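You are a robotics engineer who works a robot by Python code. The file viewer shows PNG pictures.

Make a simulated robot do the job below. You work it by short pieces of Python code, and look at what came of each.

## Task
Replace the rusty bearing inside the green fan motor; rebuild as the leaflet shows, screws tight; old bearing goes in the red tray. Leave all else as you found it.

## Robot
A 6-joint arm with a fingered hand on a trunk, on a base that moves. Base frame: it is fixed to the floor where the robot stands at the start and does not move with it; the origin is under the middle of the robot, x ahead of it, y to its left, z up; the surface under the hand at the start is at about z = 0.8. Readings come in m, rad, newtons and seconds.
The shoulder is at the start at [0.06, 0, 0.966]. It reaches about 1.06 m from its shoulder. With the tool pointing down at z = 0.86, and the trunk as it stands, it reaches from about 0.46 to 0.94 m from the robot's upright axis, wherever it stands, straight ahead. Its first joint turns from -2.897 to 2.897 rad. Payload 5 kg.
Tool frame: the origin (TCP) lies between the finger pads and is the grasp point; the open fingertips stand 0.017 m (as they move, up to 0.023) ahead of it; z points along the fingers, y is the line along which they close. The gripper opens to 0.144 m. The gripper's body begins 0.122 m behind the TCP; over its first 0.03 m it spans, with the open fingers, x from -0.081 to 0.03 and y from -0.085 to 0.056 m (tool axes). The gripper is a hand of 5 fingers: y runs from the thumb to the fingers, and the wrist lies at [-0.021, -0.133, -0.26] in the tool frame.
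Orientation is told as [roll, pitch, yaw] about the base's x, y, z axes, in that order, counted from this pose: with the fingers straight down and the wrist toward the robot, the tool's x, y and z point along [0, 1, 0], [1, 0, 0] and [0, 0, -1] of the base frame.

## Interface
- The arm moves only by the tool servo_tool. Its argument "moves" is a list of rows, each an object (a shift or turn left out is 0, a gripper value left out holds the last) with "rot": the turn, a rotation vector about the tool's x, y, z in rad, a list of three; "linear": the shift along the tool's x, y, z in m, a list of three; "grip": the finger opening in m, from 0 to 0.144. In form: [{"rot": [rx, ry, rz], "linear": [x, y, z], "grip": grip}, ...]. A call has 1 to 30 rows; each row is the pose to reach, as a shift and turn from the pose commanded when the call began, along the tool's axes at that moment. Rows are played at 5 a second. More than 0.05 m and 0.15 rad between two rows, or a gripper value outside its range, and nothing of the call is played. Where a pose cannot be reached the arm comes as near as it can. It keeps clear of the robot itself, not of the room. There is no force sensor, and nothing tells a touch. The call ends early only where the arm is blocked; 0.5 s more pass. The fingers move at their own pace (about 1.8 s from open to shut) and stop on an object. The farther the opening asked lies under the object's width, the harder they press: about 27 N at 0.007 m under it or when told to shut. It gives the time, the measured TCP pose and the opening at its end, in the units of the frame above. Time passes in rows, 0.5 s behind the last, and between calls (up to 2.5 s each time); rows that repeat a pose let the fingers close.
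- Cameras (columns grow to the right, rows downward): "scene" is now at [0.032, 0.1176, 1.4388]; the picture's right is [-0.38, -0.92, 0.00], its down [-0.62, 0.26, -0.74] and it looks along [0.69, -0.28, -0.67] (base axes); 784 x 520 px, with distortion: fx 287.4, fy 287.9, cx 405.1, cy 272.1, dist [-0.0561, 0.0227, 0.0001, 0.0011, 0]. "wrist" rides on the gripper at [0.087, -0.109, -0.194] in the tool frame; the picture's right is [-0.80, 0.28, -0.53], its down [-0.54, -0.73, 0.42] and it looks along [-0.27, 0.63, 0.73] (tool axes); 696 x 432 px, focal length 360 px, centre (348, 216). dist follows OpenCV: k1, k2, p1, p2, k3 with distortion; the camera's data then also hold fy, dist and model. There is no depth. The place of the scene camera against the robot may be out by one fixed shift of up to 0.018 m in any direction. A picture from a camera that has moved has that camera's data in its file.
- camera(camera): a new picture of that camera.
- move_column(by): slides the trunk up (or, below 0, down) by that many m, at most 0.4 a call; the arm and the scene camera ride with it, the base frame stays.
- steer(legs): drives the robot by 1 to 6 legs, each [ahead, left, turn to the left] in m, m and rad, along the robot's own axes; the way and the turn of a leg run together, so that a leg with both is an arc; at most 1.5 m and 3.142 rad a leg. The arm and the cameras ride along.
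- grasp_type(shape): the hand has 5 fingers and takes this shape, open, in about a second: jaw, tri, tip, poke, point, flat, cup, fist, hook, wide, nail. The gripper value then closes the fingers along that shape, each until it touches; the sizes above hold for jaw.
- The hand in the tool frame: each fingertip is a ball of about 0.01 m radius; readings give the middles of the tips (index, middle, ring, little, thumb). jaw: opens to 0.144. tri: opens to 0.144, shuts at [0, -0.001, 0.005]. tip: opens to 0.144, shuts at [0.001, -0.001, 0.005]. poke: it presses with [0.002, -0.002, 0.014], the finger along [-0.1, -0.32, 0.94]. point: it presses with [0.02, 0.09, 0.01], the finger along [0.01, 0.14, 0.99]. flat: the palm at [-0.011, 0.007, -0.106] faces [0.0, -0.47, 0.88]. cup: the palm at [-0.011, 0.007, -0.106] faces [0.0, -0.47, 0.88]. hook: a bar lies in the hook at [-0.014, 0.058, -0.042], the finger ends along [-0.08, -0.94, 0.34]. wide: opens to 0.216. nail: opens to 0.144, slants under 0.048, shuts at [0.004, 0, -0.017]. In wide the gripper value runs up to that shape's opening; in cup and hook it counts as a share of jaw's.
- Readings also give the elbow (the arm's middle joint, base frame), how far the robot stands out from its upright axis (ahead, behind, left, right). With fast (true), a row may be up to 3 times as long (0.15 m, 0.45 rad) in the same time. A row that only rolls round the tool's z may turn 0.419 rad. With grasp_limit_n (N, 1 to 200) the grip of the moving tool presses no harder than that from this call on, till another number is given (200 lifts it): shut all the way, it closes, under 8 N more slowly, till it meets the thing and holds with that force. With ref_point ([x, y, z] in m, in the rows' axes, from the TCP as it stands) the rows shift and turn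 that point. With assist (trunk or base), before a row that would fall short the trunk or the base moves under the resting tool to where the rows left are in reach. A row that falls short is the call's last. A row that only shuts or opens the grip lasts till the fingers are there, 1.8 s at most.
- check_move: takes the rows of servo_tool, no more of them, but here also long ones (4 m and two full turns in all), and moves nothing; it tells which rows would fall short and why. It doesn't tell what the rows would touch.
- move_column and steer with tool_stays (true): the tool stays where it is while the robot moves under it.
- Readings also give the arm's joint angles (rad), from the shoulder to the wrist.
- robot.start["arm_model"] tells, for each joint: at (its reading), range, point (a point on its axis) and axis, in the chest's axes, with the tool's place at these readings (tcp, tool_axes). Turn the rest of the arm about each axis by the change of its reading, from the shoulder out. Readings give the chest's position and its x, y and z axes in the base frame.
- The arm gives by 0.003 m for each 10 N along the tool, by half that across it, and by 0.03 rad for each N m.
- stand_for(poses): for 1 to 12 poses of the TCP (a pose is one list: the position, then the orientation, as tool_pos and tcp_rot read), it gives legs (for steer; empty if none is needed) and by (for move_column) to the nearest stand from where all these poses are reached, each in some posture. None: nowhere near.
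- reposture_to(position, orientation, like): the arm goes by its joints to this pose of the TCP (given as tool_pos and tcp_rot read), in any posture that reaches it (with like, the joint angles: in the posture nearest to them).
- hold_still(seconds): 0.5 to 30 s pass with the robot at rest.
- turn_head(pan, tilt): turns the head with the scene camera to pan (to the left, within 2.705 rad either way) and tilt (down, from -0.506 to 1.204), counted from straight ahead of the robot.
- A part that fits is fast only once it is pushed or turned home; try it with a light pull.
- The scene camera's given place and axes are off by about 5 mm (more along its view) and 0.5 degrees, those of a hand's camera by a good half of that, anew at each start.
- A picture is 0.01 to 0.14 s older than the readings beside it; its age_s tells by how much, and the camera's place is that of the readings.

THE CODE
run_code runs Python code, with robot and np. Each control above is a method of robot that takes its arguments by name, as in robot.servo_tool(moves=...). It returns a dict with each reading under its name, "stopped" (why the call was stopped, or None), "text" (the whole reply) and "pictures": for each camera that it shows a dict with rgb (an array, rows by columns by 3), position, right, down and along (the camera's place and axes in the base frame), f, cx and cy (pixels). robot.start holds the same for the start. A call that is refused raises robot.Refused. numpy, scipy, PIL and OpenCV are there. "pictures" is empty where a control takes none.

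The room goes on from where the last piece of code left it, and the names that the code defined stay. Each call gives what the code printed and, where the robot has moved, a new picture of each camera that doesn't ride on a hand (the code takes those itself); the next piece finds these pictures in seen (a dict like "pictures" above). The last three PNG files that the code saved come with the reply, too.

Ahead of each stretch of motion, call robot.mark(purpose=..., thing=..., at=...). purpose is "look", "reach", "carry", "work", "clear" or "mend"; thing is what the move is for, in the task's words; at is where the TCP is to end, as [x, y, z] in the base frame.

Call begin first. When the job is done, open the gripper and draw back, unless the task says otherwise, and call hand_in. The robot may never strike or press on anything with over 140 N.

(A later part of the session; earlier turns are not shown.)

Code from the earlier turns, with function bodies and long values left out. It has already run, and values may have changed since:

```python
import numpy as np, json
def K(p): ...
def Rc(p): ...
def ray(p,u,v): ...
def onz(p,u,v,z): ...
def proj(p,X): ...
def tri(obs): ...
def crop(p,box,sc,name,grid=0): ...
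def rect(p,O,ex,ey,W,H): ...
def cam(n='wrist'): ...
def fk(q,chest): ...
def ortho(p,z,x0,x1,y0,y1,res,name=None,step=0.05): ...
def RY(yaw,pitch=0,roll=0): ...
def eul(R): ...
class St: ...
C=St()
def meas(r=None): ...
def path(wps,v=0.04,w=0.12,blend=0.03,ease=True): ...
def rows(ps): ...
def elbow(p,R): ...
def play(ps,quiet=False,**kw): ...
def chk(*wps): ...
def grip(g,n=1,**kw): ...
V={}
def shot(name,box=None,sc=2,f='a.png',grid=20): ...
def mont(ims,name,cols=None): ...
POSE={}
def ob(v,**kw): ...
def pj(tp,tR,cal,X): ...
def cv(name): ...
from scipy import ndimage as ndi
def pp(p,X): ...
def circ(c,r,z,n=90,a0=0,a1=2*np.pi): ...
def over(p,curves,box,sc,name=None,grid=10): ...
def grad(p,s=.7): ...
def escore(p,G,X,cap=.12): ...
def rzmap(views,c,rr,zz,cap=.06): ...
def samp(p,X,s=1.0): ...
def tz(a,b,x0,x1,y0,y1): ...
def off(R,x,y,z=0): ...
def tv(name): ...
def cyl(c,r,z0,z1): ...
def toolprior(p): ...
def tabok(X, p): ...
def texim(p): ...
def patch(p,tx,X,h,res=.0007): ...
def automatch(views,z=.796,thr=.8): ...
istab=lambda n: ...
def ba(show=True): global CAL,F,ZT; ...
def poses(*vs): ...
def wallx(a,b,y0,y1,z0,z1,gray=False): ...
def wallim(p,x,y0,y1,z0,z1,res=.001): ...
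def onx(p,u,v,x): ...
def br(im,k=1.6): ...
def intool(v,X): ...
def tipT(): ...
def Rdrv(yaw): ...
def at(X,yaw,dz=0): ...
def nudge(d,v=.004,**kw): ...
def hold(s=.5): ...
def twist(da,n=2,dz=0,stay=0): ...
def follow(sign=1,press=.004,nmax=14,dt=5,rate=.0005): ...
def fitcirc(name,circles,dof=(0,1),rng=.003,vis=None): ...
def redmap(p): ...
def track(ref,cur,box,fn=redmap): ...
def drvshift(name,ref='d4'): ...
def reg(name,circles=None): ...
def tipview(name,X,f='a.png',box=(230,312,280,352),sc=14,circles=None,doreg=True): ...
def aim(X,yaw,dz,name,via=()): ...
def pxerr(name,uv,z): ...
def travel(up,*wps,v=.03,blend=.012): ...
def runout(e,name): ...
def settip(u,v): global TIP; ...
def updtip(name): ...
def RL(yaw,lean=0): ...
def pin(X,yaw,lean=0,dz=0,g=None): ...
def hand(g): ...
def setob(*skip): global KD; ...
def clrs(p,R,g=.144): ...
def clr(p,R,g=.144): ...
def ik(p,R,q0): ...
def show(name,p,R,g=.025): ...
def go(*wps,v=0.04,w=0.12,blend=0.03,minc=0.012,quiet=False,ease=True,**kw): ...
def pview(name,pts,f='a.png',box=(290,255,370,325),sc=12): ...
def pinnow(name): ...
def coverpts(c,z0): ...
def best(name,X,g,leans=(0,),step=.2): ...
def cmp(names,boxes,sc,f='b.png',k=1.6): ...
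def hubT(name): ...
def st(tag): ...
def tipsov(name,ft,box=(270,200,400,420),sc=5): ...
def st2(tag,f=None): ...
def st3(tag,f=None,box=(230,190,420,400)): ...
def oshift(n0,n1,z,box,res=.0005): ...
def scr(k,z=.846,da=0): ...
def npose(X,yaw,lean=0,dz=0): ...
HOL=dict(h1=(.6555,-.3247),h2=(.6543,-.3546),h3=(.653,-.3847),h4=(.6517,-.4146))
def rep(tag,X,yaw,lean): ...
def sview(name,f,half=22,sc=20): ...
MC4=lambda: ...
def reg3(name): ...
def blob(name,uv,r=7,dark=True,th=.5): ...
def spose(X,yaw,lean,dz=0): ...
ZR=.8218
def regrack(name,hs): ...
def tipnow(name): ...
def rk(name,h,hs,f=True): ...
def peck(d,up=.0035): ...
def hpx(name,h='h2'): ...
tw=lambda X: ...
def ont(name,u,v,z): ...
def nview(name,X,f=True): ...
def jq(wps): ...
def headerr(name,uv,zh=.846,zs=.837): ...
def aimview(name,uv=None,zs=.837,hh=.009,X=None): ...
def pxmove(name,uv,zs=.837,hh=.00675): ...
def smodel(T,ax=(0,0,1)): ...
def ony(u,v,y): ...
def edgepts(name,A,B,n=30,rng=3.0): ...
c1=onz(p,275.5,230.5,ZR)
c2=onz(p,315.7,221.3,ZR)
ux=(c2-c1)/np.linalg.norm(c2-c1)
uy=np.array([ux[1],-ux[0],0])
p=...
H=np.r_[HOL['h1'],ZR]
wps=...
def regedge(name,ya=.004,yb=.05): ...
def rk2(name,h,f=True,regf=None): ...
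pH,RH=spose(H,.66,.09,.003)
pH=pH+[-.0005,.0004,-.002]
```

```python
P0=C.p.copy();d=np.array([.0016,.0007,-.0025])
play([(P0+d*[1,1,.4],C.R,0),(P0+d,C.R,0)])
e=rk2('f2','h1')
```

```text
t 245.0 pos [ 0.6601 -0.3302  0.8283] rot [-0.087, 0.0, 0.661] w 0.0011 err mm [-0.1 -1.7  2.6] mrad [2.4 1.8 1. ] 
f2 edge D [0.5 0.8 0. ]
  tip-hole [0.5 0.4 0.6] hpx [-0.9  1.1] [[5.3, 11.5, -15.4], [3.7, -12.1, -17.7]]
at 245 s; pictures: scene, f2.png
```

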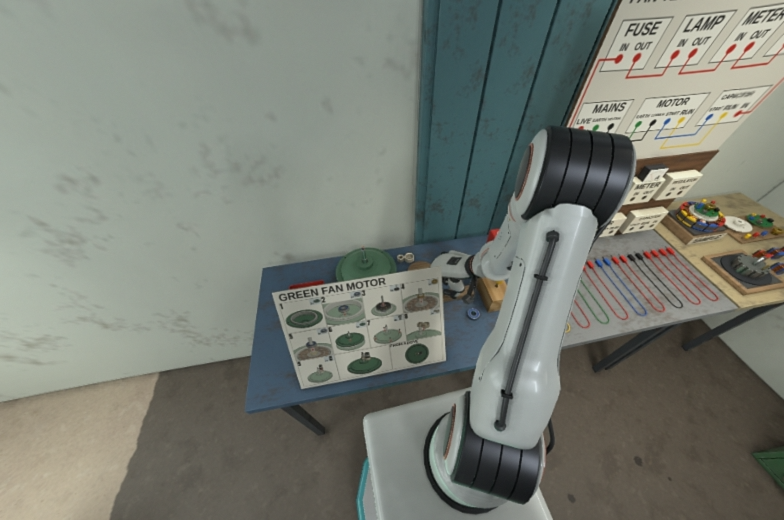

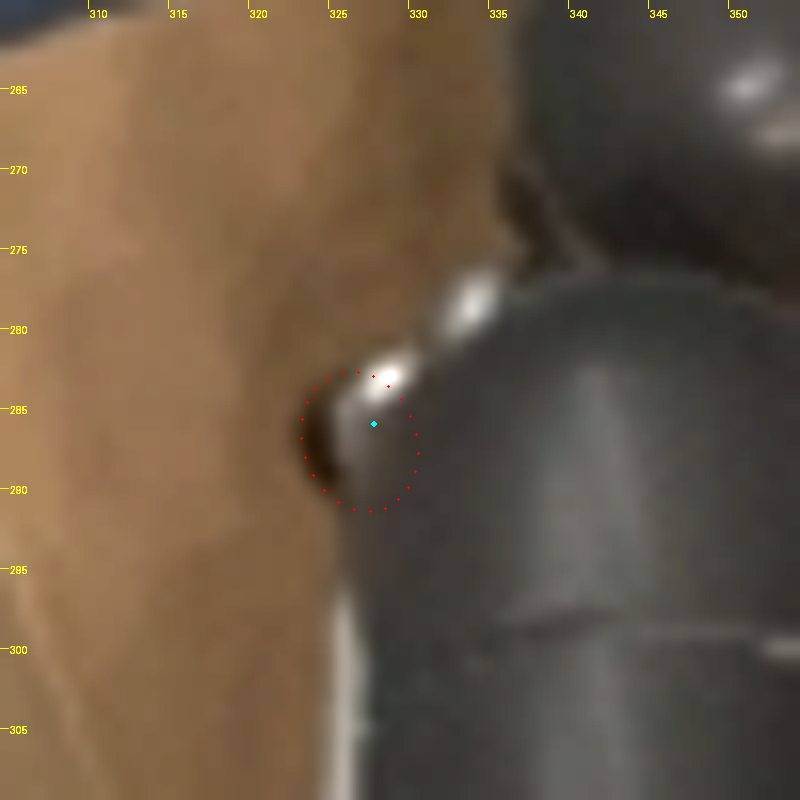

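```python
P0=C.p+[-.0005,-.0004,0]
play([(P0+[0,0,z],C.R,0) for z in(-.0015,-.004,-.0065)])
e=rk2('f3','h1')
```

```text
t 245.8 pos [ 0.6596 -0.3283  0.8193] rot [-0.088, 0.0, 0.659] w 0.0016 err mm [-0.1  0.6  0.1] mrad [ 1.6  1.2 -1. ] 
f3 edge D [ 0.9 -0.1  0. ]
  tip-hole [ 1.2  0.6 -7.8] hpx [ 5.9 -1.4] [[5.3, 11.5, -15.4], [4.0, -11.1, -16.9]]
at 246 s; pictures: scene, f3.png
```

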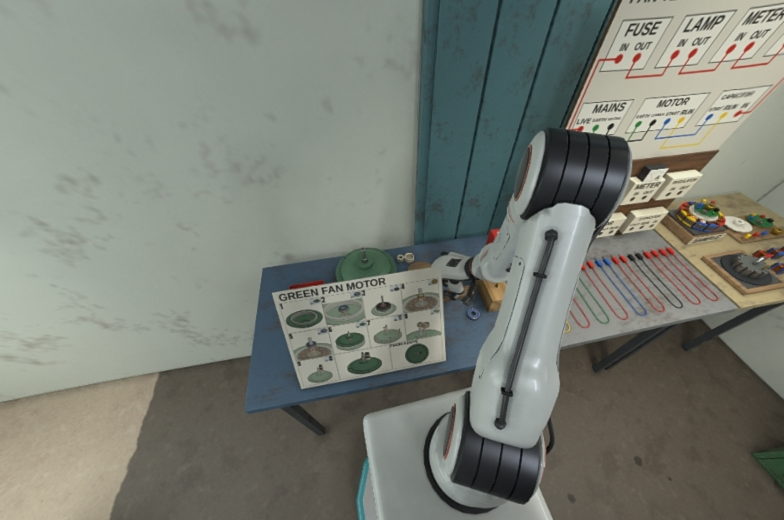

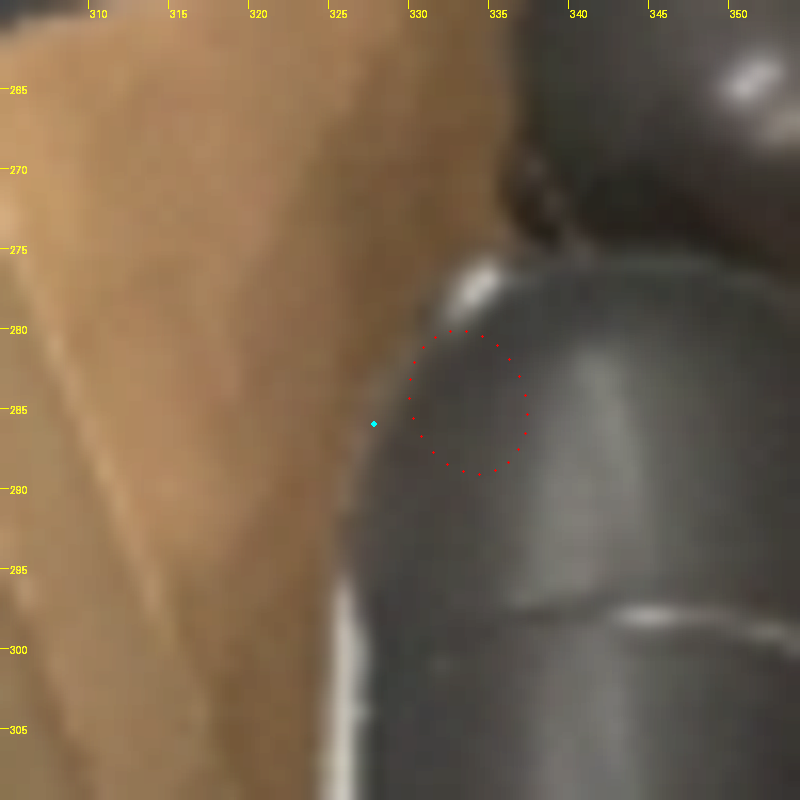

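```python
P0=C.p+[-.0008,-.0004,0]
play([(P0,C.R,0),(P0,C.R,.018)])
robot.mark(purpose='clear',thing='screw (far left)',at=(P0+[0,0,.03]).tolist())
play([(P0+[0,0,z],C.R,.02) for z in(.006,.016,.03)])
shot('f4',f=None);br(crop(V['f4'],(280,240,370,350),8,None,10),1.5).save('f4.png')
X=scr('NR',.837);pH,RH=npose(X,-.81,.14,.014)
wps=((C.p+[.01,.005,.07],C.R,.02),(np.array([.75,-.23,1.05]),RY(.25),.02),(np.array([.755,-.175,1.03]),RL(-.5,.1),.02),(pH+[0,0,.12],RH,.02),(pH+[0,0,.03],RH,.02),(pH,RH,.02))
jq(wps);chk(*wps)
robot.mark(purpose='reach',thing='screw (near right)',at=npose(X,-.81,.14)[0].tolist())
go(*wps,v=.035,w=.09,blend=.04,minc=.012)
N=nview('g0',X)
```

```text
t 247.3 pos [ 0.6596 -0.3283  0.8194] rot [-0.088, 0.0, 0.659] w 0.0175 err mm [0.7 1.  0.2] mrad [ 1.6  1.2 -1. ] 
t 248.4 pos [ 0.6584 -0.3289  0.8486] rot [-0.09, 0.0, 0.659] w 0.0191 err mm [-0.5  0.4 -0.6] mrad [ 0.  0. -1.] 
n 20 max step [0.07 0.08 0.   0.04 0.39 0.12 0.51] min q6 0.35 end [-0.3   0.64  0.    1.94 -1.34  0.83  1.78]
clear 0.024 every row is in reach
fingertips at the last pose, as now bent (base frame): [[0.756, -0.174, 0.863], [0.732, -0.161, 0.917], [0.713, -0.172, 0.931], [0.701, -0.181, 0.943], [0.728, -0.143, 0.866]]
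t 253.8 pos [ 0.735  -0.1622  0.8485] rot [-0.145, 0.002, -0.809] w 0.0192 err mm [-2.6 -0.   0.8] mrad [-2.  5.  1.] 
g0 D [ 0.3 -0.4 -0.7] nail-screw [-1.9 -1.  13.8] ft [[4.3, 21.1, -15.3], [4.4, -21.1, -17.9]]
at 254 s; pictures: scene, f4.png, g0.png
```

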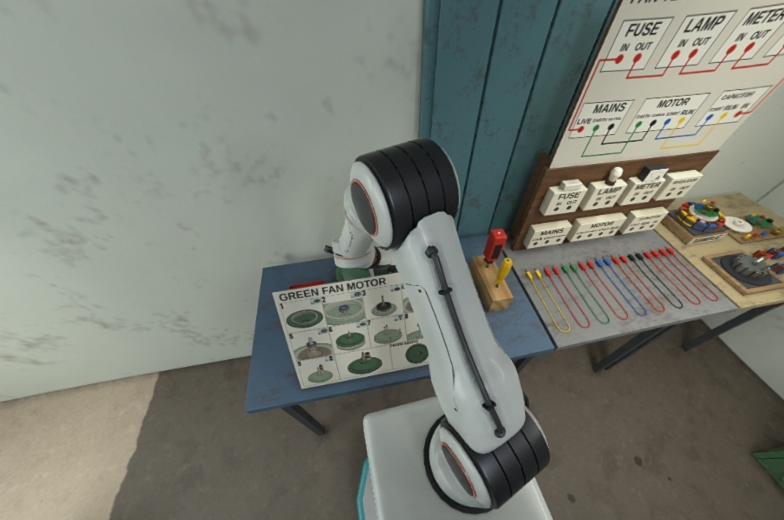

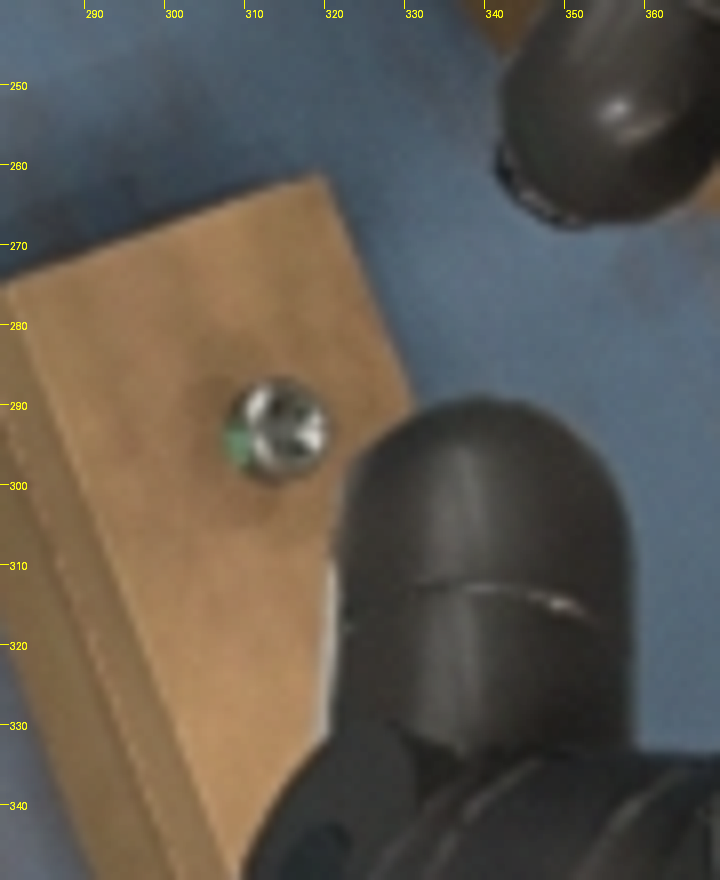

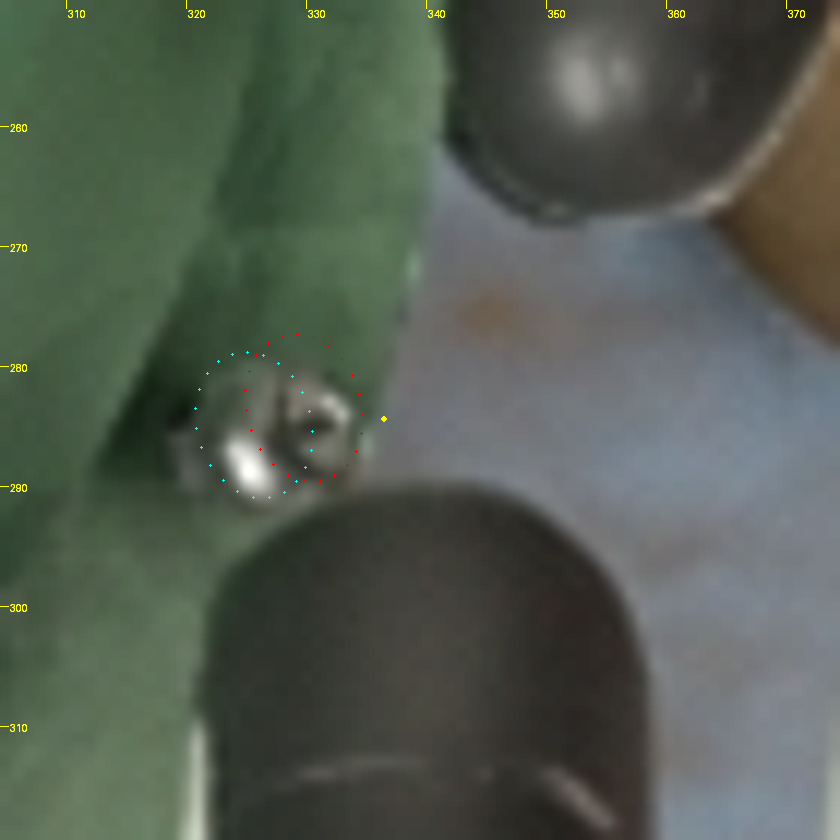

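```python
NP=np.array([.0058,-.0003,-.004])
e=pxmove('g0',(327.8,285.6))
P0=C.p.copy()
play([(P0+e*[1,1,t],C.R,.02) for t in(.25,.6,.85,.9)])
shot('g1',f=None);aimview('g1');p=cv('g1');print(p['tp']+p['tR']@NP,pp(p,np.r_[(p['tp']+p['tR']@NP)[:2],.84375]))
```

```text
move [  0.2   0.8 -13.6]
t 255.4 pos [ 0.7376 -0.1618  0.8374] rot [-0.145, 0.003, -0.808] w 0.0193 err mm [-0.2 -0.4  2. ] mrad [-1.3  5.7  2. ] 
[ 0.7415 -0.1578  0.8401] [338.953  282.1701]
at 255 s; pictures: scene, g1.png
```

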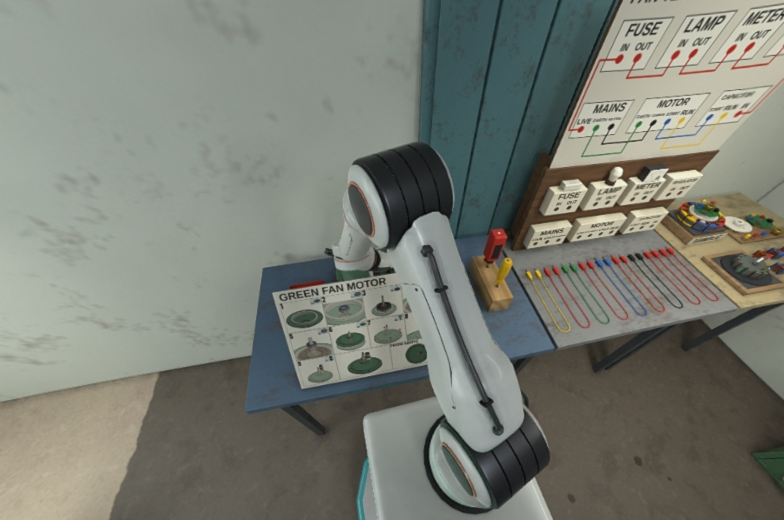

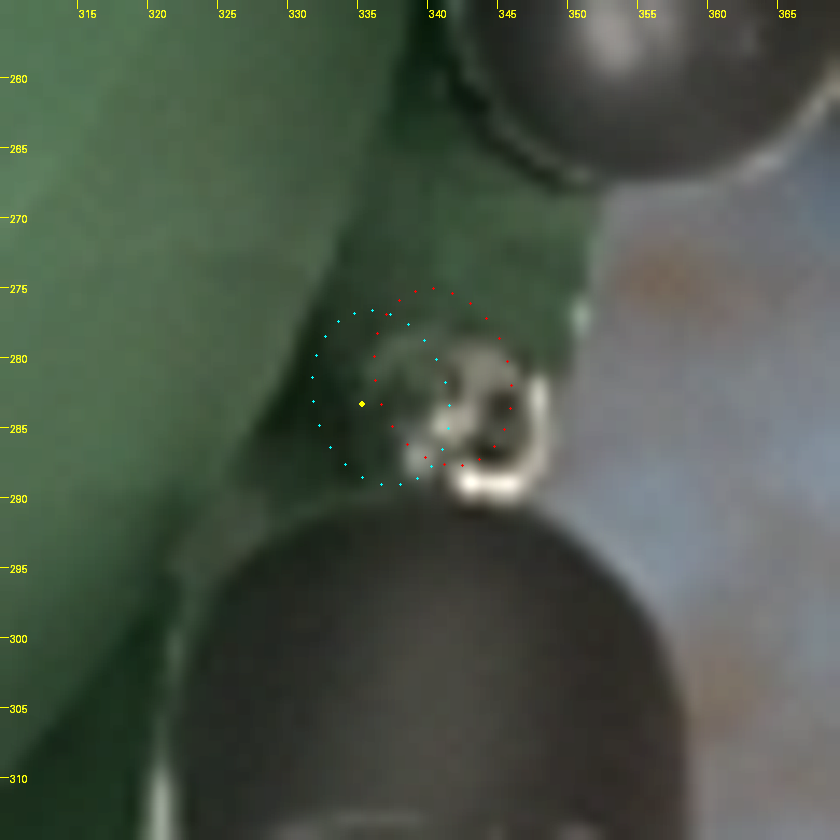

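```python
e=pxmove('g1',(342,284.3))
P0=C.p+e+[0,0,0.0]
play([(P0-e*[0,0,.5],C.R,.02),(P0,C.R,.016)],grasp_limit_n=5)
shot('g2',f=None);aimview('g2');p=cv('g2');print(p['tp']+p['tR']@NP,pp(p,np.r_[(p['tp']+p['tR']@NP)[:2],.84375]))
```

```text
move [-1.9 -1.9 -3.1]
t 256.3 pos [ 0.7356 -0.1631  0.8341] rot [-0.144, 0.004, -0.81] w 0.0161 err mm [-0.3  0.2  1.7] mrad [0.1 5.7 0. ] 
[ 0.7398 -0.1584  0.8372] [341.8122 281.2058]
at 256 s; pictures: scene, g2.png
```

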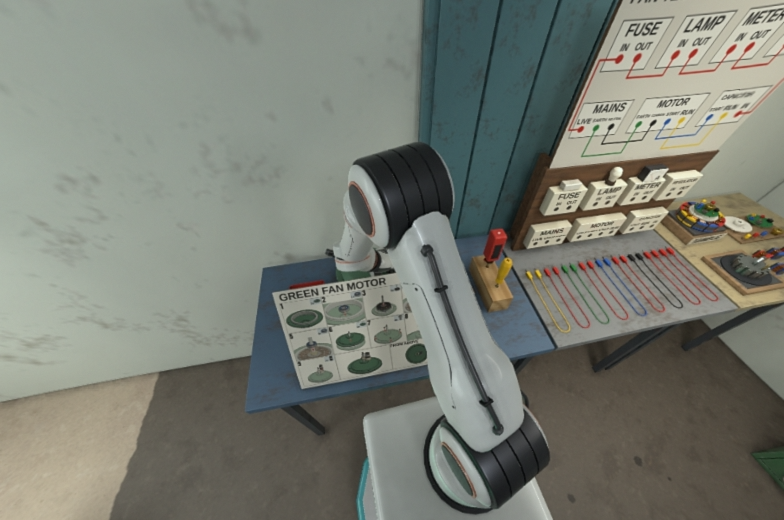

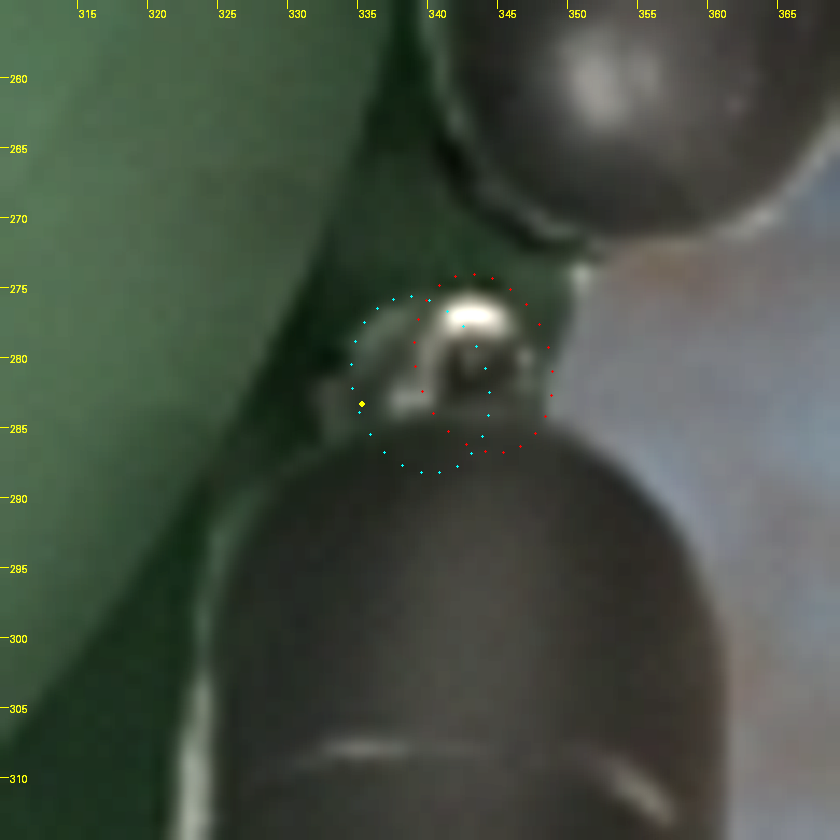

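```python
r=grip(0);r=grip(0);r=grip(0);print(r['fingertips'])
shot('g3',f=None)
P0=C.p.copy()
robot.mark(purpose='carry',thing='screw (near right)',at=(P0+[0,0,.028]).tolist())
r=play([(P0+[0,0,z],C.R,0) for z in(.004,.010,.018,.026)]);print(r['fingertips'])
shot('g4',f=None)
mont([br(crop(V[n],(310,260,355,305),14,None,5),2) for n in('g3','g4')],'g34.png')
```

```text
t 257.0 pos [ 0.7359 -0.163   0.8361] rot [-0.142, 0.002, -0.81] w 0.0067 err mm [-0.   0.3  3.7] mrad [0.1 2.8 0. ] 
t 257.7 pos [ 0.7367 -0.1635  0.8359] rot [-0.139, 0.002, -0.813] w 0.0053 err mm [ 0.8 -0.2  3.5] mrad [ 2.1  0.7 -3. ] 
t 258.3 pos [ 0.7369 -0.1632  0.8363] rot [-0.14, 0.002, -0.81] w 0.0044 err mm [1.  0.1 3.9] mrad [ 1.4  1.4 -0. ] 
[[0.0044, 0.0093, -0.0168], [-0.0127, -0.0051, -0.0806], [-0.0351, -0.009, -0.0891], [-0.0517, -0.0092, -0.0982], [0.0031, -0.0145, -0.0177]]
t 259.5 pos [ 0.7353 -0.163   0.8604] rot [-0.142, 0.001, -0.807] w 0.002 err mm [-0.6  0.3  2. ] mrad [-0.7  2.1  3. ] 
[[0.005, 0.009, -0.0162], [-0.0119, -0.0036, -0.0813], [-0.0346, -0.006, -0.0908], [-0.0523, -0.0084, -0.099], [0.0031, -0.0145, -0.0177]]
at 259 s; pictures: scene, g34.png
```

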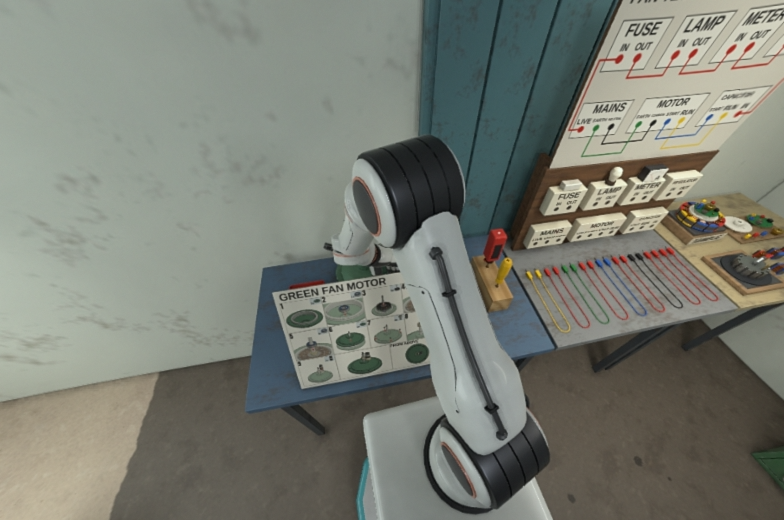

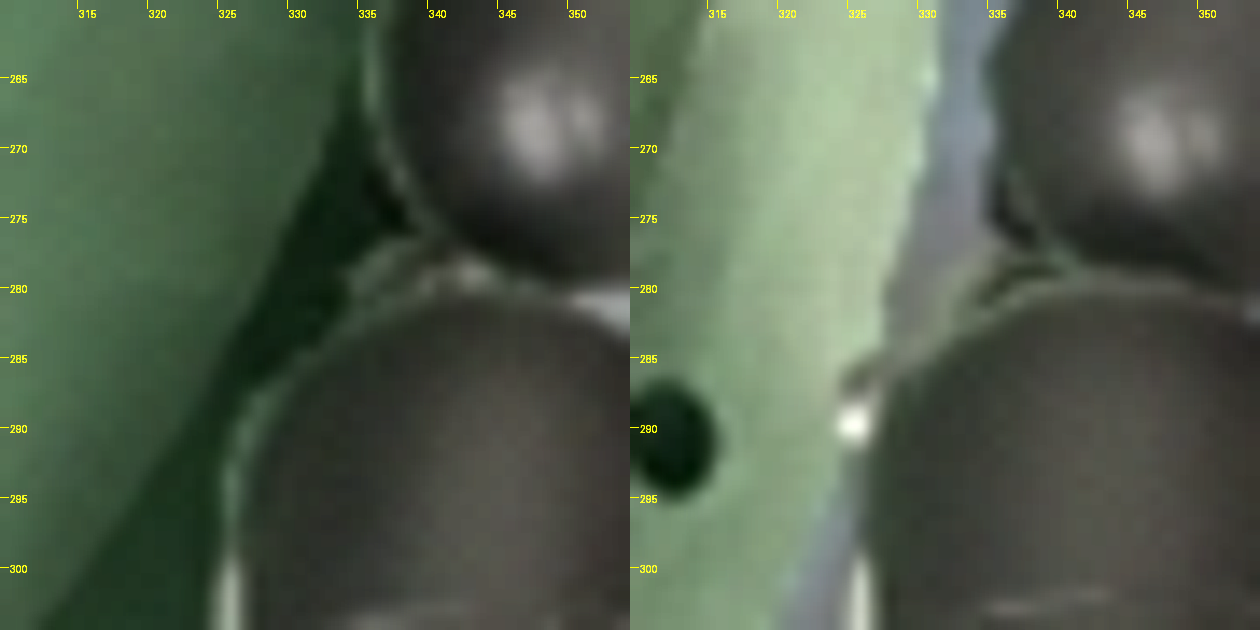

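```python
STIP=ony(326.7,288.3,-.0019);print(STIP)
H=np.r_[HOL['h3'],ZR];pH,RH=spose(H,.42,.16,.010)
print({k:round(v,3) for k,v in clrs(pH-[0,0,.018],RH,.03).items()})
wps=((C.p+[0,0,.1],C.R,0),(np.array([.755,-.175,1.03]),RL(-.5,.1),0),(np.array([.745,-.25,1.05]),RL(.2,.1),0),(pH+[.01,.03,.16],RH,0),(pH+[0,0,.06],RH,0),(pH+[0,0,.02],RH,0),(pH,RH,0))
jq(wps);chk(*wps)
robot.mark(purpose='carry',thing='screw (near right)',at=spose(H,.42,.16,-.007)[0].tolist())
go(*wps,v=.035,w=.09,blend=.04,minc=.012)
e=rk2('i0','h3');br(crop(V['i0'],(0,0,696,432),2,None,50),1.3).save('i0f.png')
```

```text
[ 0.0069 -0.0019  0.0044]
{'leaf': 0.045, 'red': 0.033, 'yel': 0.026, 'block': 0.024, 'wall': 0.2, 'shaft': 0.26, 'cap': 0.088}
n 20 max step [0.09 0.1  0.   0.05 0.38 0.11 0.52] min q6 0.33 end [ 0.58  0.53  0.    2.2   1.62  0.53 -2.84]
clear 0.031 every row is in reach
fingertips at the last pose, as now bent (base frame): [[0.662, -0.379, 0.853], [0.653, -0.39, 0.92], [0.659, -0.411, 0.934], [0.663, -0.426, 0.944], [0.642, -0.39, 0.856]]
t 265.3 pos [ 0.6585 -0.3899  0.8388] rot [-0.159, 0.004, 0.419] w 0.0021 err mm [ 1.3 -0.4  1.5] mrad [-0.7  4.1 -1. ] 
i0 edge D [ 0.3 -0.1  0. ]
  tip-hole [ 1.3 -0.6 10.3] hpx [-11.    3.2] [[4.6, 8.5, -17.2], [3.1, -14.5, -17.7]]
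at 265 s; pictures: scene, i0.png, i0f.png
```

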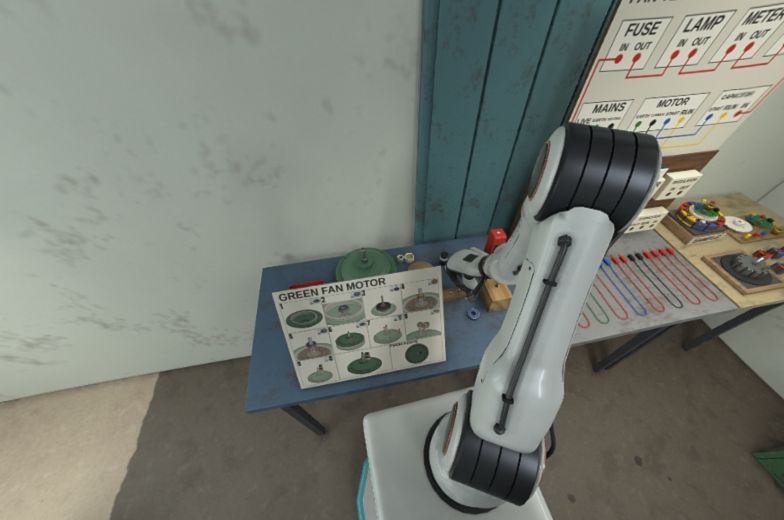

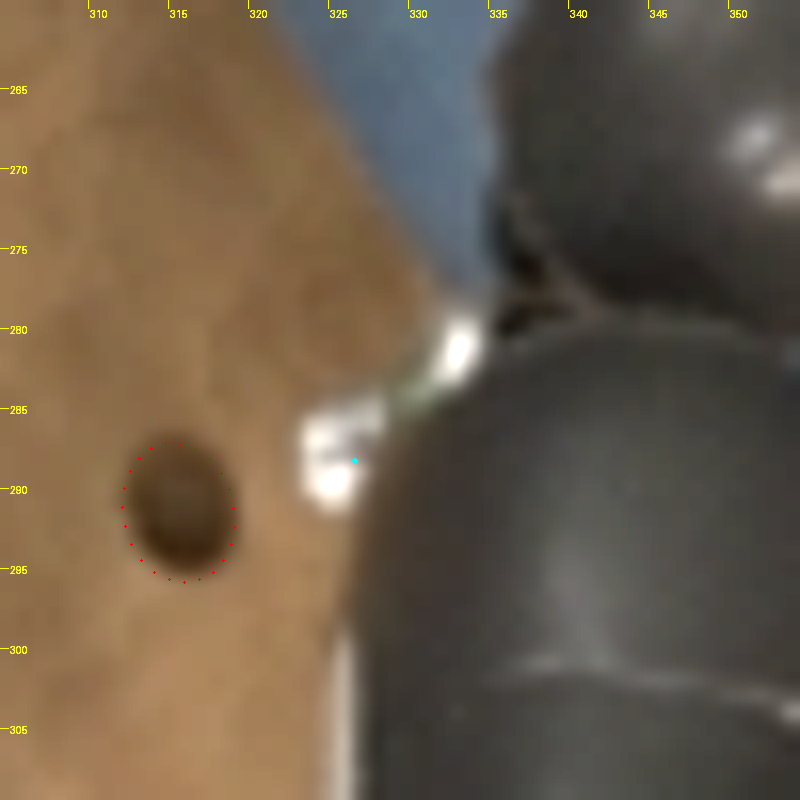

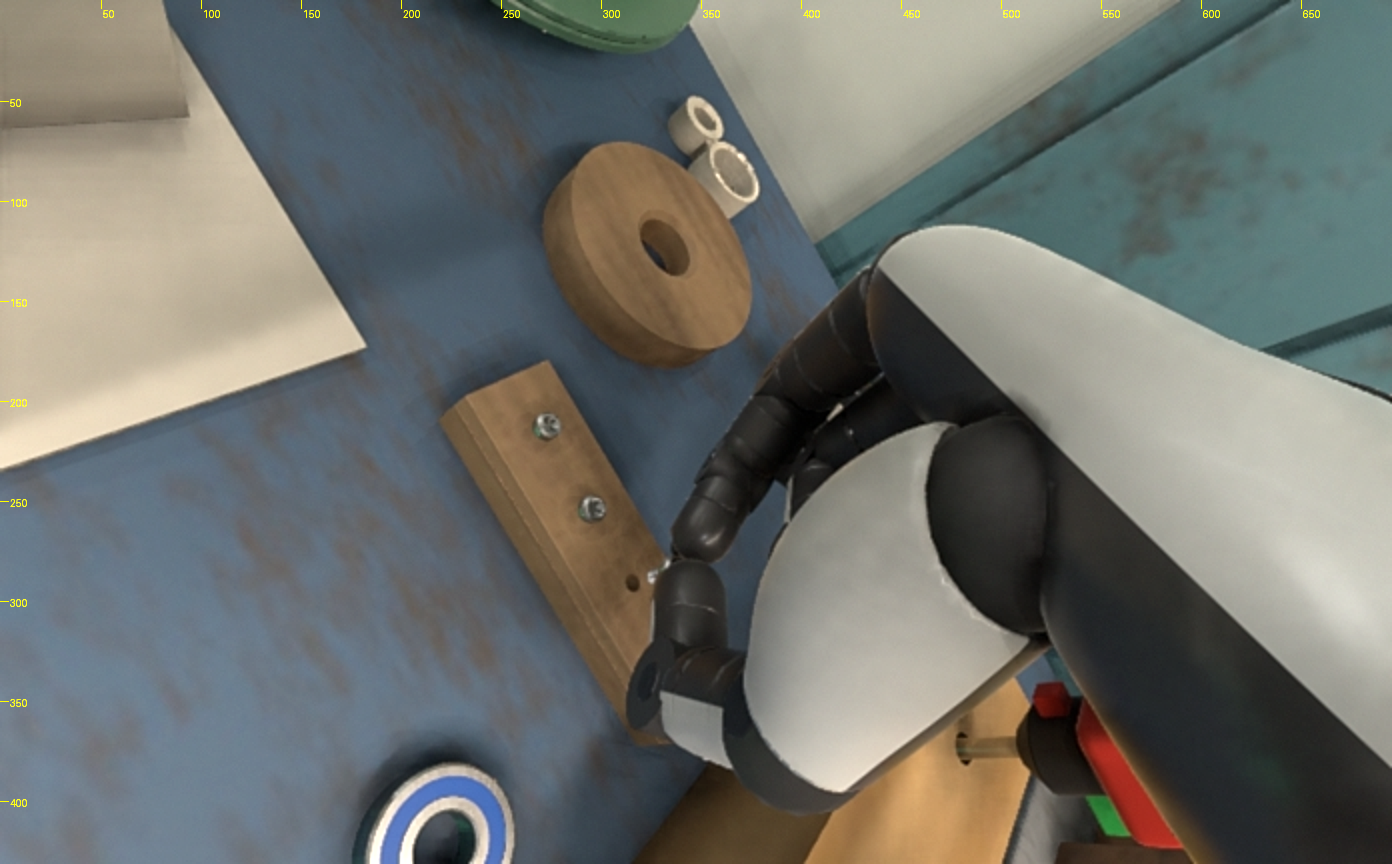

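```python
STIP=ony(325.8,288.2,-.002);print(STIP)
HOL['h3']=tuple(onz(cv('i0'),*blob('i0',(316,291),6)[0],ZR)[:2]);H=np.r_[HOL['h3'],ZR];print(H)
d=H+[0,0,.0015]-tipnow('i0');P0=C.p.copy();print(d)
play([(P0+d*[1,1,t],C.R,0) for t in(.35,.75,1)])
e=rk2('i1','h3')
```

```text
[ 0.0074 -0.002   0.0048]
[ 0.6532 -0.3847  0.8218]
[-0.0008  0.0003 -0.0084]
t 266.3 pos [ 0.6572 -0.3893  0.831 ] rot [-0.159, 0.004, 0.419] w 0.0021 err mm [ 0.8 -0.1  2.1] mrad [-0.7  4.1 -1. ] 
i1 edge D [ 0.2 -0.4  0. ]
  tip-hole [-0.7  0.   3. ] hpx [-2.1  0.3] [[4.6, 8.5, -17.2], [3.1, -14.5, -17.7]]
at 266 s; pictures: scene, i1.png
```

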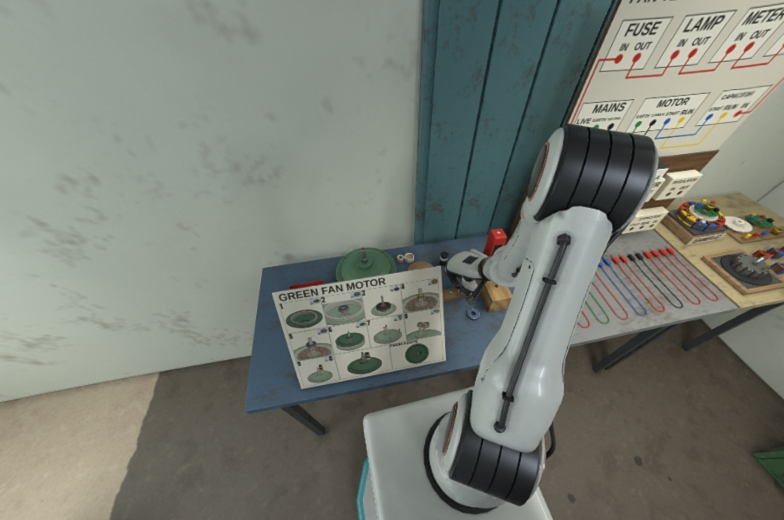

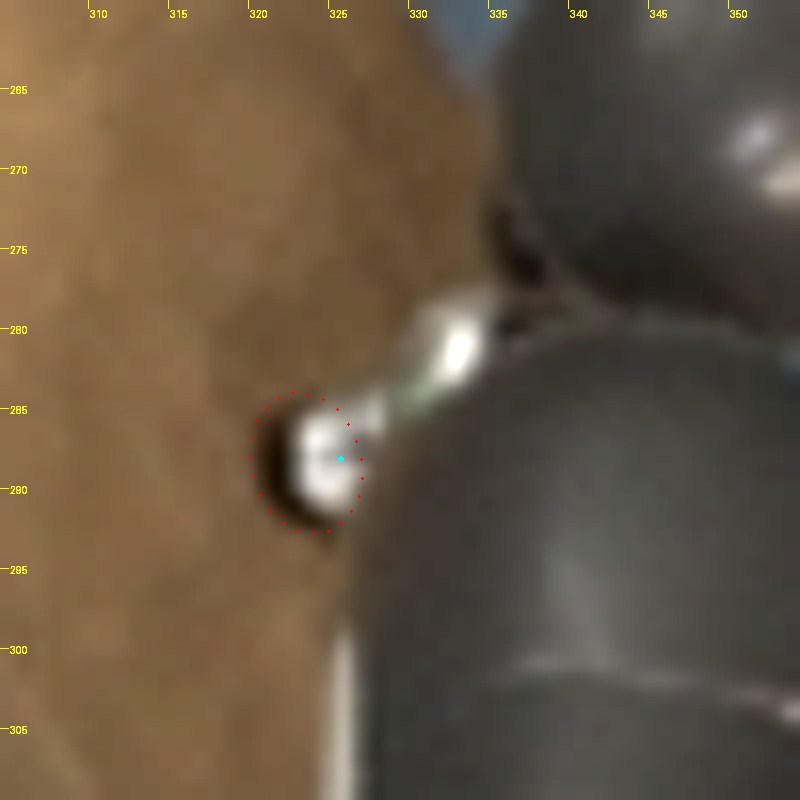

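```python
P0=C.p+[.0005,0,0]
play([(P0+[0,0,z],C.R,0) for z in(-.0025,-.005,-.008,-.010)])
e=rk2('i2','h3')
```

```text
t 267.4 pos [ 0.6578 -0.3891  0.82  ] rot [-0.159, 0.004, 0.419] w 0.0021 err mm [0.9 0.1 1.1] mrad [-0.7  4.1 -1. ] 
i2 edge D [0.8 0.5 0. ]
  tip-hole [ 0.1  1.3 -8.1] hpx [ 8.7 -0.6] [[4.6, 8.5, -17.2], [3.1, -14.5, -17.7]]
at 267 s; pictures: scene, i2.png
```

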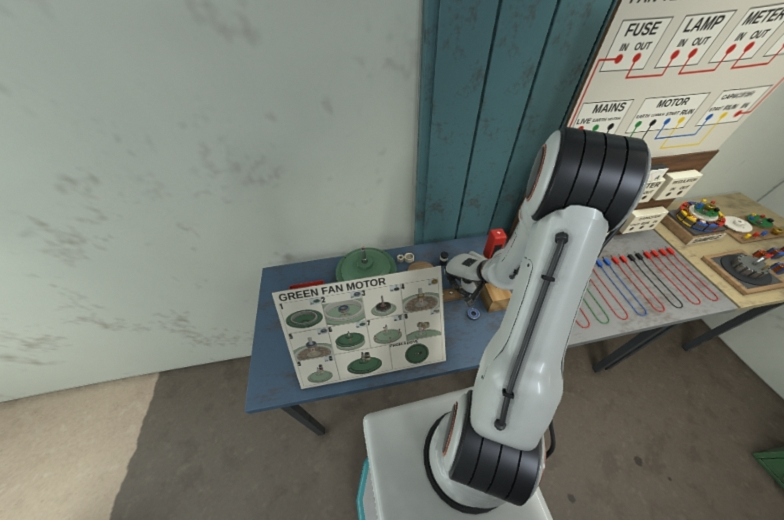

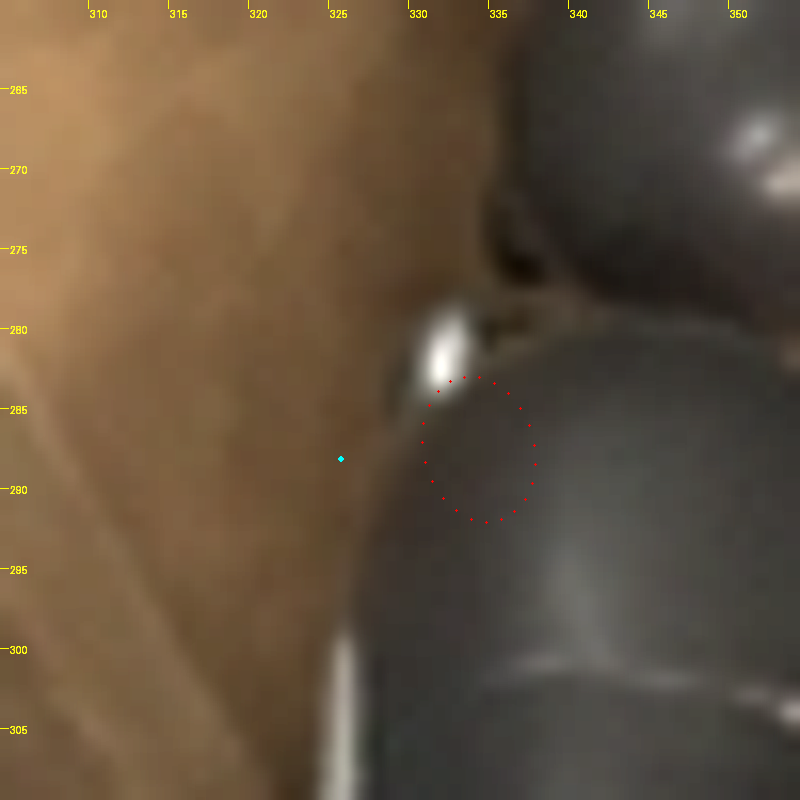

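```python
P0=C.p+[0,-.0008,0]
play([(P0,C.R,0),(P0,C.R,.018)])
robot.mark(purpose='clear',thing='screw (near right)',at=(P0+[0,0,.03]).tolist())
play([(P0+[0,0,z],C.R,.02) for z in(.006,.016,.03)])
shot('i3',f=None);br(crop(V['i3'],(240,190,370,350),5,None,10),1.5).save('i3.png')
q0=np.array([-0.42,1.16,0,0.98,-0.85,1.98,2.22])
for yaw in(-2.2,-2.5,-2.7,-2.9,-3.1):
    for lean in(-.15,0,.15): rep('h4',np.r_[HOL['h4'],ZR],yaw,lean)
q0=np.array([-0.15,.66,0,1.96,1.57,.4,-2.27])
for yaw in(.76,.9,1.0):
    for lean in(0,.1): rep('NL',scr('NL',.837),yaw,lean)
```

```text
t 269.1 pos [ 0.6564 -0.3901  0.8193] rot [-0.159, 0.004, 0.419] w 0.0186 err mm [-0.5 -0.1  0.4] mrad [-0.7  4.1 -1. ] 
t 270.2 pos [ 0.6584 -0.3907  0.849 ] rot [-0.161, 0.004, 0.419] w 0.0199 err mm [ 1.5 -0.7  0.1] mrad [-2.5  3.2 -1. ] 
h4 yaw -2.20 lean -0.15 {'leaf': 0.03, 'yel': 0.018, 'block': -0.002} D 0.511 [ 0.14  0.73  0.    1.9  -1.12  1.08  2.47]
h4 yaw -2.20 lean 0.00 {'red': 0.033, 'yel': 0.012, 'block': -0.004} D 0.542 [ 0.17  0.77  0.    1.79 -1.01  1.2   2.19]
h4 yaw -2.20 lean 0.15 {'red': 0.017, 'yel': 0.011, 'block': -0.006} D 0.577 [ 0.2   0.83  0.    1.66 -0.96  1.36  1.94]
h4 yaw -2.50 lean -0.15 {'yel': 0.029, 'block': 0.007} D 0.553 [ 0.15  0.8   0.    1.75 -0.97  1.28  2.47]
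h4 yaw -2.50 lean 0.00 {'yel': 0.019, 'block': 0.002} D 0.579 [ 0.2   0.84  0.    1.65 -0.9   1.39  2.23]
h4 yaw -2.50 lean 0.15 {'red': 0.026, 'yel': 0.009, 'block': -0.004} D 0.608 [ 0.24  0.9   0.    1.53 -0.87  1.53  2.  ]
h4 yaw -2.70 lean -0.15 {'yel': 0.038, 'block': 0.016} D 0.580 [ 0.17  0.85  0.    1.64 -0.9   1.4   2.5 ]
h4 yaw -2.70 lean 0.00 {'yel': 0.024, 'block': 0.009} D 0.601 [ 0.23  0.88  0.    1.56 -0.84  1.5   2.27]
h4 yaw -2.70 lean 0.15 {'red': 0.028, 'yel': 0.011, 'block': 0.002} D 0.625 [ 0.28  0.93  0.    1.45 -0.8   1.63  2.05]
h4 yaw -2.90 lean -0.15 {'block': 0.025} D 0.604 [ 0.2   0.9   0.    1.54 -0.84  1.52  2.53]
h4 yaw -2.90 lean 0.00 {'yel': 0.031, 'block': 0.017} D 0.620 [ 0.26  0.92  0.    1.47 -0.78  1.6   2.33]
h4 yaw -2.90 lean 0.15 {'red': 0.027, 'yel': 0.016, 'block': 0.01} D 0.639 [ 0.31  0.97  0.    1.39 -0.74  1.71  2.12]
h4 yaw -3.10 lean -0.15 {'red': 0.031, 'block': 0.035} D 0.625 [ 0.24  0.95  0.    1.45 -0.78  1.62  2.58]
h4 yaw -3.10 lean 0.00 {'red': 0.03, 'yel': 0.038, 'block': 0.027} D 0.635 [ 0.29  0.96  0.    1.4  -0.71  1.68  2.4 ]
h4 yaw -3.10 lean 0.15 {'red': 0.024, 'yel': 0.022, 'block': 0.018} D 0.649 [ 0.35  0.99  0.    1.34 -0.67  1.76  2.21]
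NL yaw 0.76 lean 0.00 {'leaf': -0.002, 'shaft': 0.01} D 0.497 [-0.14  0.66  0.    1.95  1.52  0.41 -2.25]
NL yaw 0.76 lean 0.10 {'leaf': -0.01, 'shaft': 0.017} D 0.482 [-0.18  0.63  0.    2.    1.82  0.32 -2.53]
NL yaw 0.90 lean 0.00 {'leaf': 0.003, 'shaft': 0.013} D 0.511 [-0.12  0.69  0.    1.9   1.3   0.51 -2.22]
NL yaw 0.90 lean 0.10 {'leaf': -0.007, 'shaft': 0.019} D 0.493 [-0.15  0.65  0.    1.96  1.54  0.42 -2.44]
NL yaw 1.00 lean 0.00 {'leaf': 0.007, 'shaft': 0.015} D 0.523 [-0.1   0.71  0.    1.86  1.17  0.59 -2.22]
NL yaw 1.00 lean 0.10 {'leaf': -0.003, 'shaft': 0.022} D 0.503 [-0.13  0.67  0.    1.93  1.38  0.49 -2.41]
at 270 s; pictures: scene, i3.png
```

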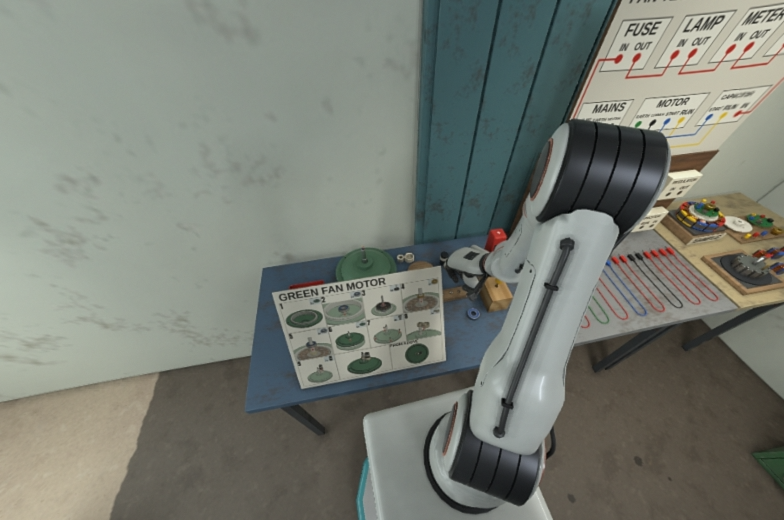

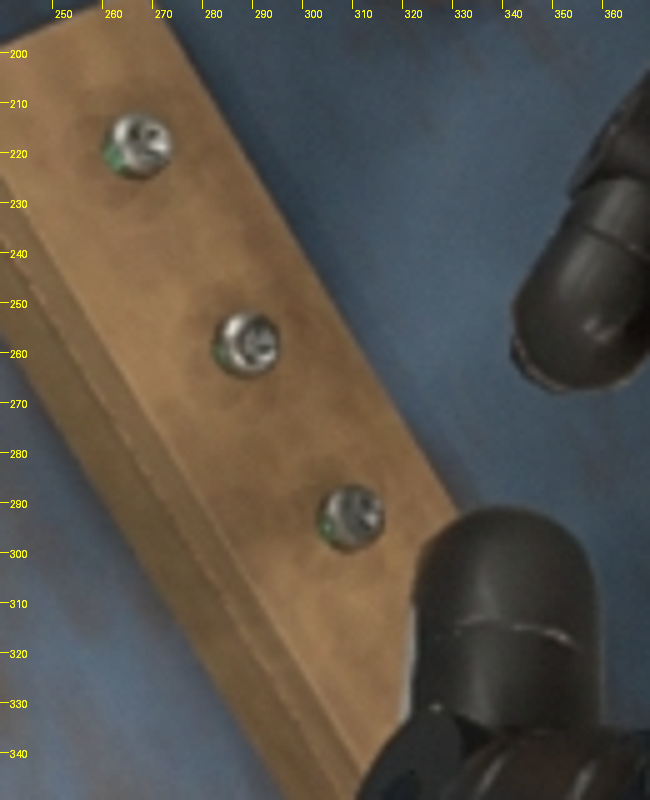

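```python
NP=np.array([.0053,-.0003,-.004])
X=scr('NL',.837);pH,RH=npose(X,-2.38,.06,.014)
wps=((C.p+[.003,.01,.09],C.R,.02),(np.array([.745,-.26,1.06]),RL(.15,.05),.02),(np.array([.77,-.14,1.07]),RL(-1.0,.05),.02),(pH+[0,0,.16],RH,.02),(pH+[0,0,.03],RH,.02),(pH,RH,.02))
jq(wps);chk(*wps)
robot.mark(purpose='reach',thing='screw (near left)',at=npose(X,-2.38,.06)[0].tolist())
go(*wps,v=.035,w=.11,blend=.04,minc=.012)
N=nview('j0',X)
```

```text
n 34 max step [0.07 0.1  0.   0.07 0.33 0.13 0.45] min q6 0.38 end [-0.4   1.13  0.    0.98 -0.85  2.03  2.12]
clear 0.033 every row is in reach
fingertips at the last pose, as now bent (base frame): [[0.729, -0.035, 0.863], [0.739, -0.008, 0.916], [0.728, 0.012, 0.929], [0.717, 0.024, 0.939], [0.759, -0.006, 0.866]]
t 277.4 pos [ 0.7452 -0.0364  1.0174] rot [-0.058, 0.004, -2.176] w 0.0199 err mm [-0.1 -1.3  0.8] mrad [ 2.2 -2.3 -0.3] 
t 279.6 pos [ 0.7399 -0.0179  0.848 ] rot [-0.06, -0.005, -2.381] w 0.0199 err mm [-1.1 -1.   0.7] mrad [-3.4  3.6 -1. ] 
j0 D [ 1.4  1.1 -0.7] nail-screw [ 0.3 -0.9 14. ] ft [[3.7, 21.3, -14.9], [3.0, -20.4, -17.7]]
at 280 s; pictures: scene, j0.png
```

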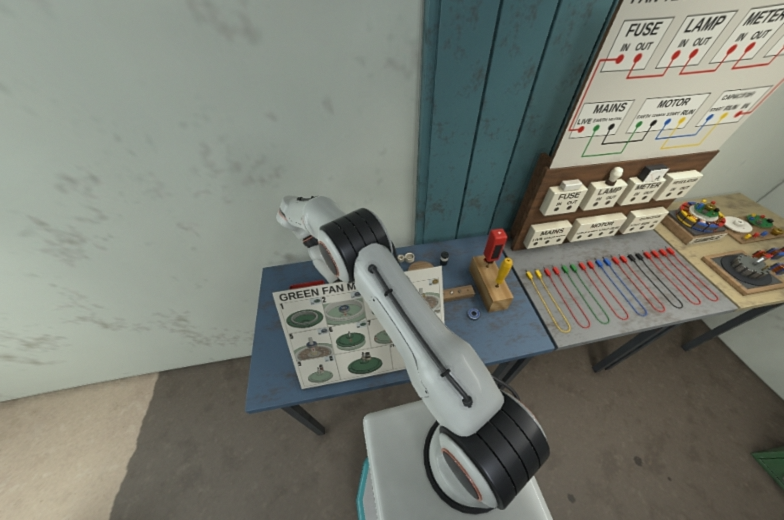

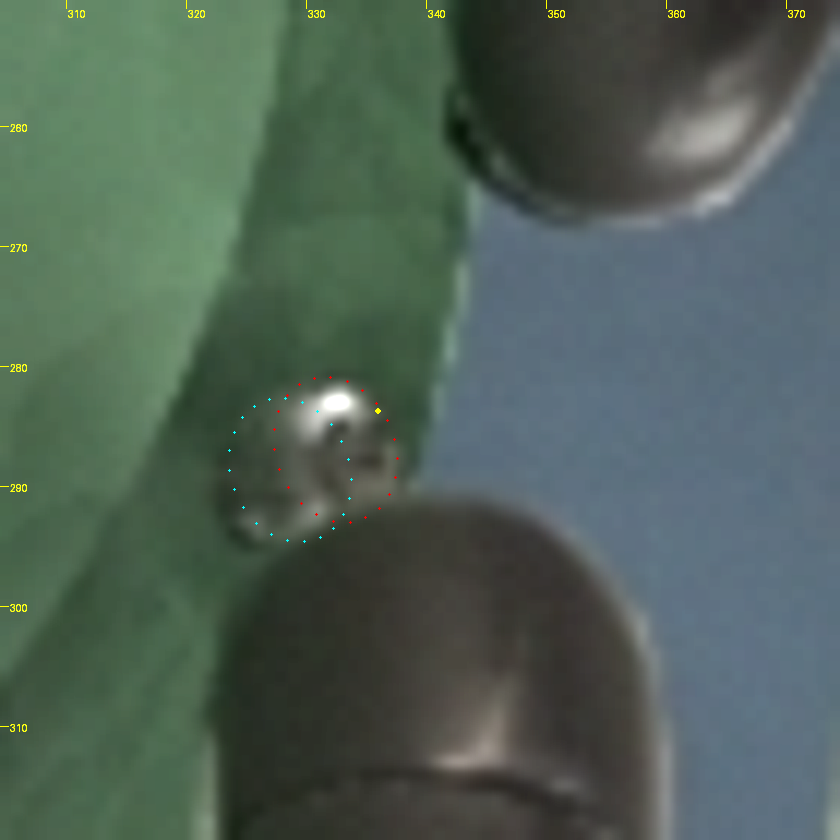

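```python
e=pxmove('j0',(330.7,287.8))
P0=C.p.copy()
play([(P0+e*[1,1,t],C.R,.02) for t in(.25,.6,.85,.9)])
shot('j1',f=None);aimview('j1');p=cv('j1');print(p['tp']+p['tR']@NP,pp(p,np.r_[(p['tp']+p['tR']@NP)[:2],.84375]))
```

```text
move [ -0.4   0.9 -14. ]
t 280.8 pos [ 0.7413 -0.0164  0.8352] rot [-0.06, -0.005, -2.381] w 0.0201 err mm [ 0.7 -0.5  0.5] mrad [-3.4  3.6 -1. ] 
[ 0.7446 -0.0197  0.8393] [339.9023 281.9578]
at 281 s; pictures: scene, j1.png
```

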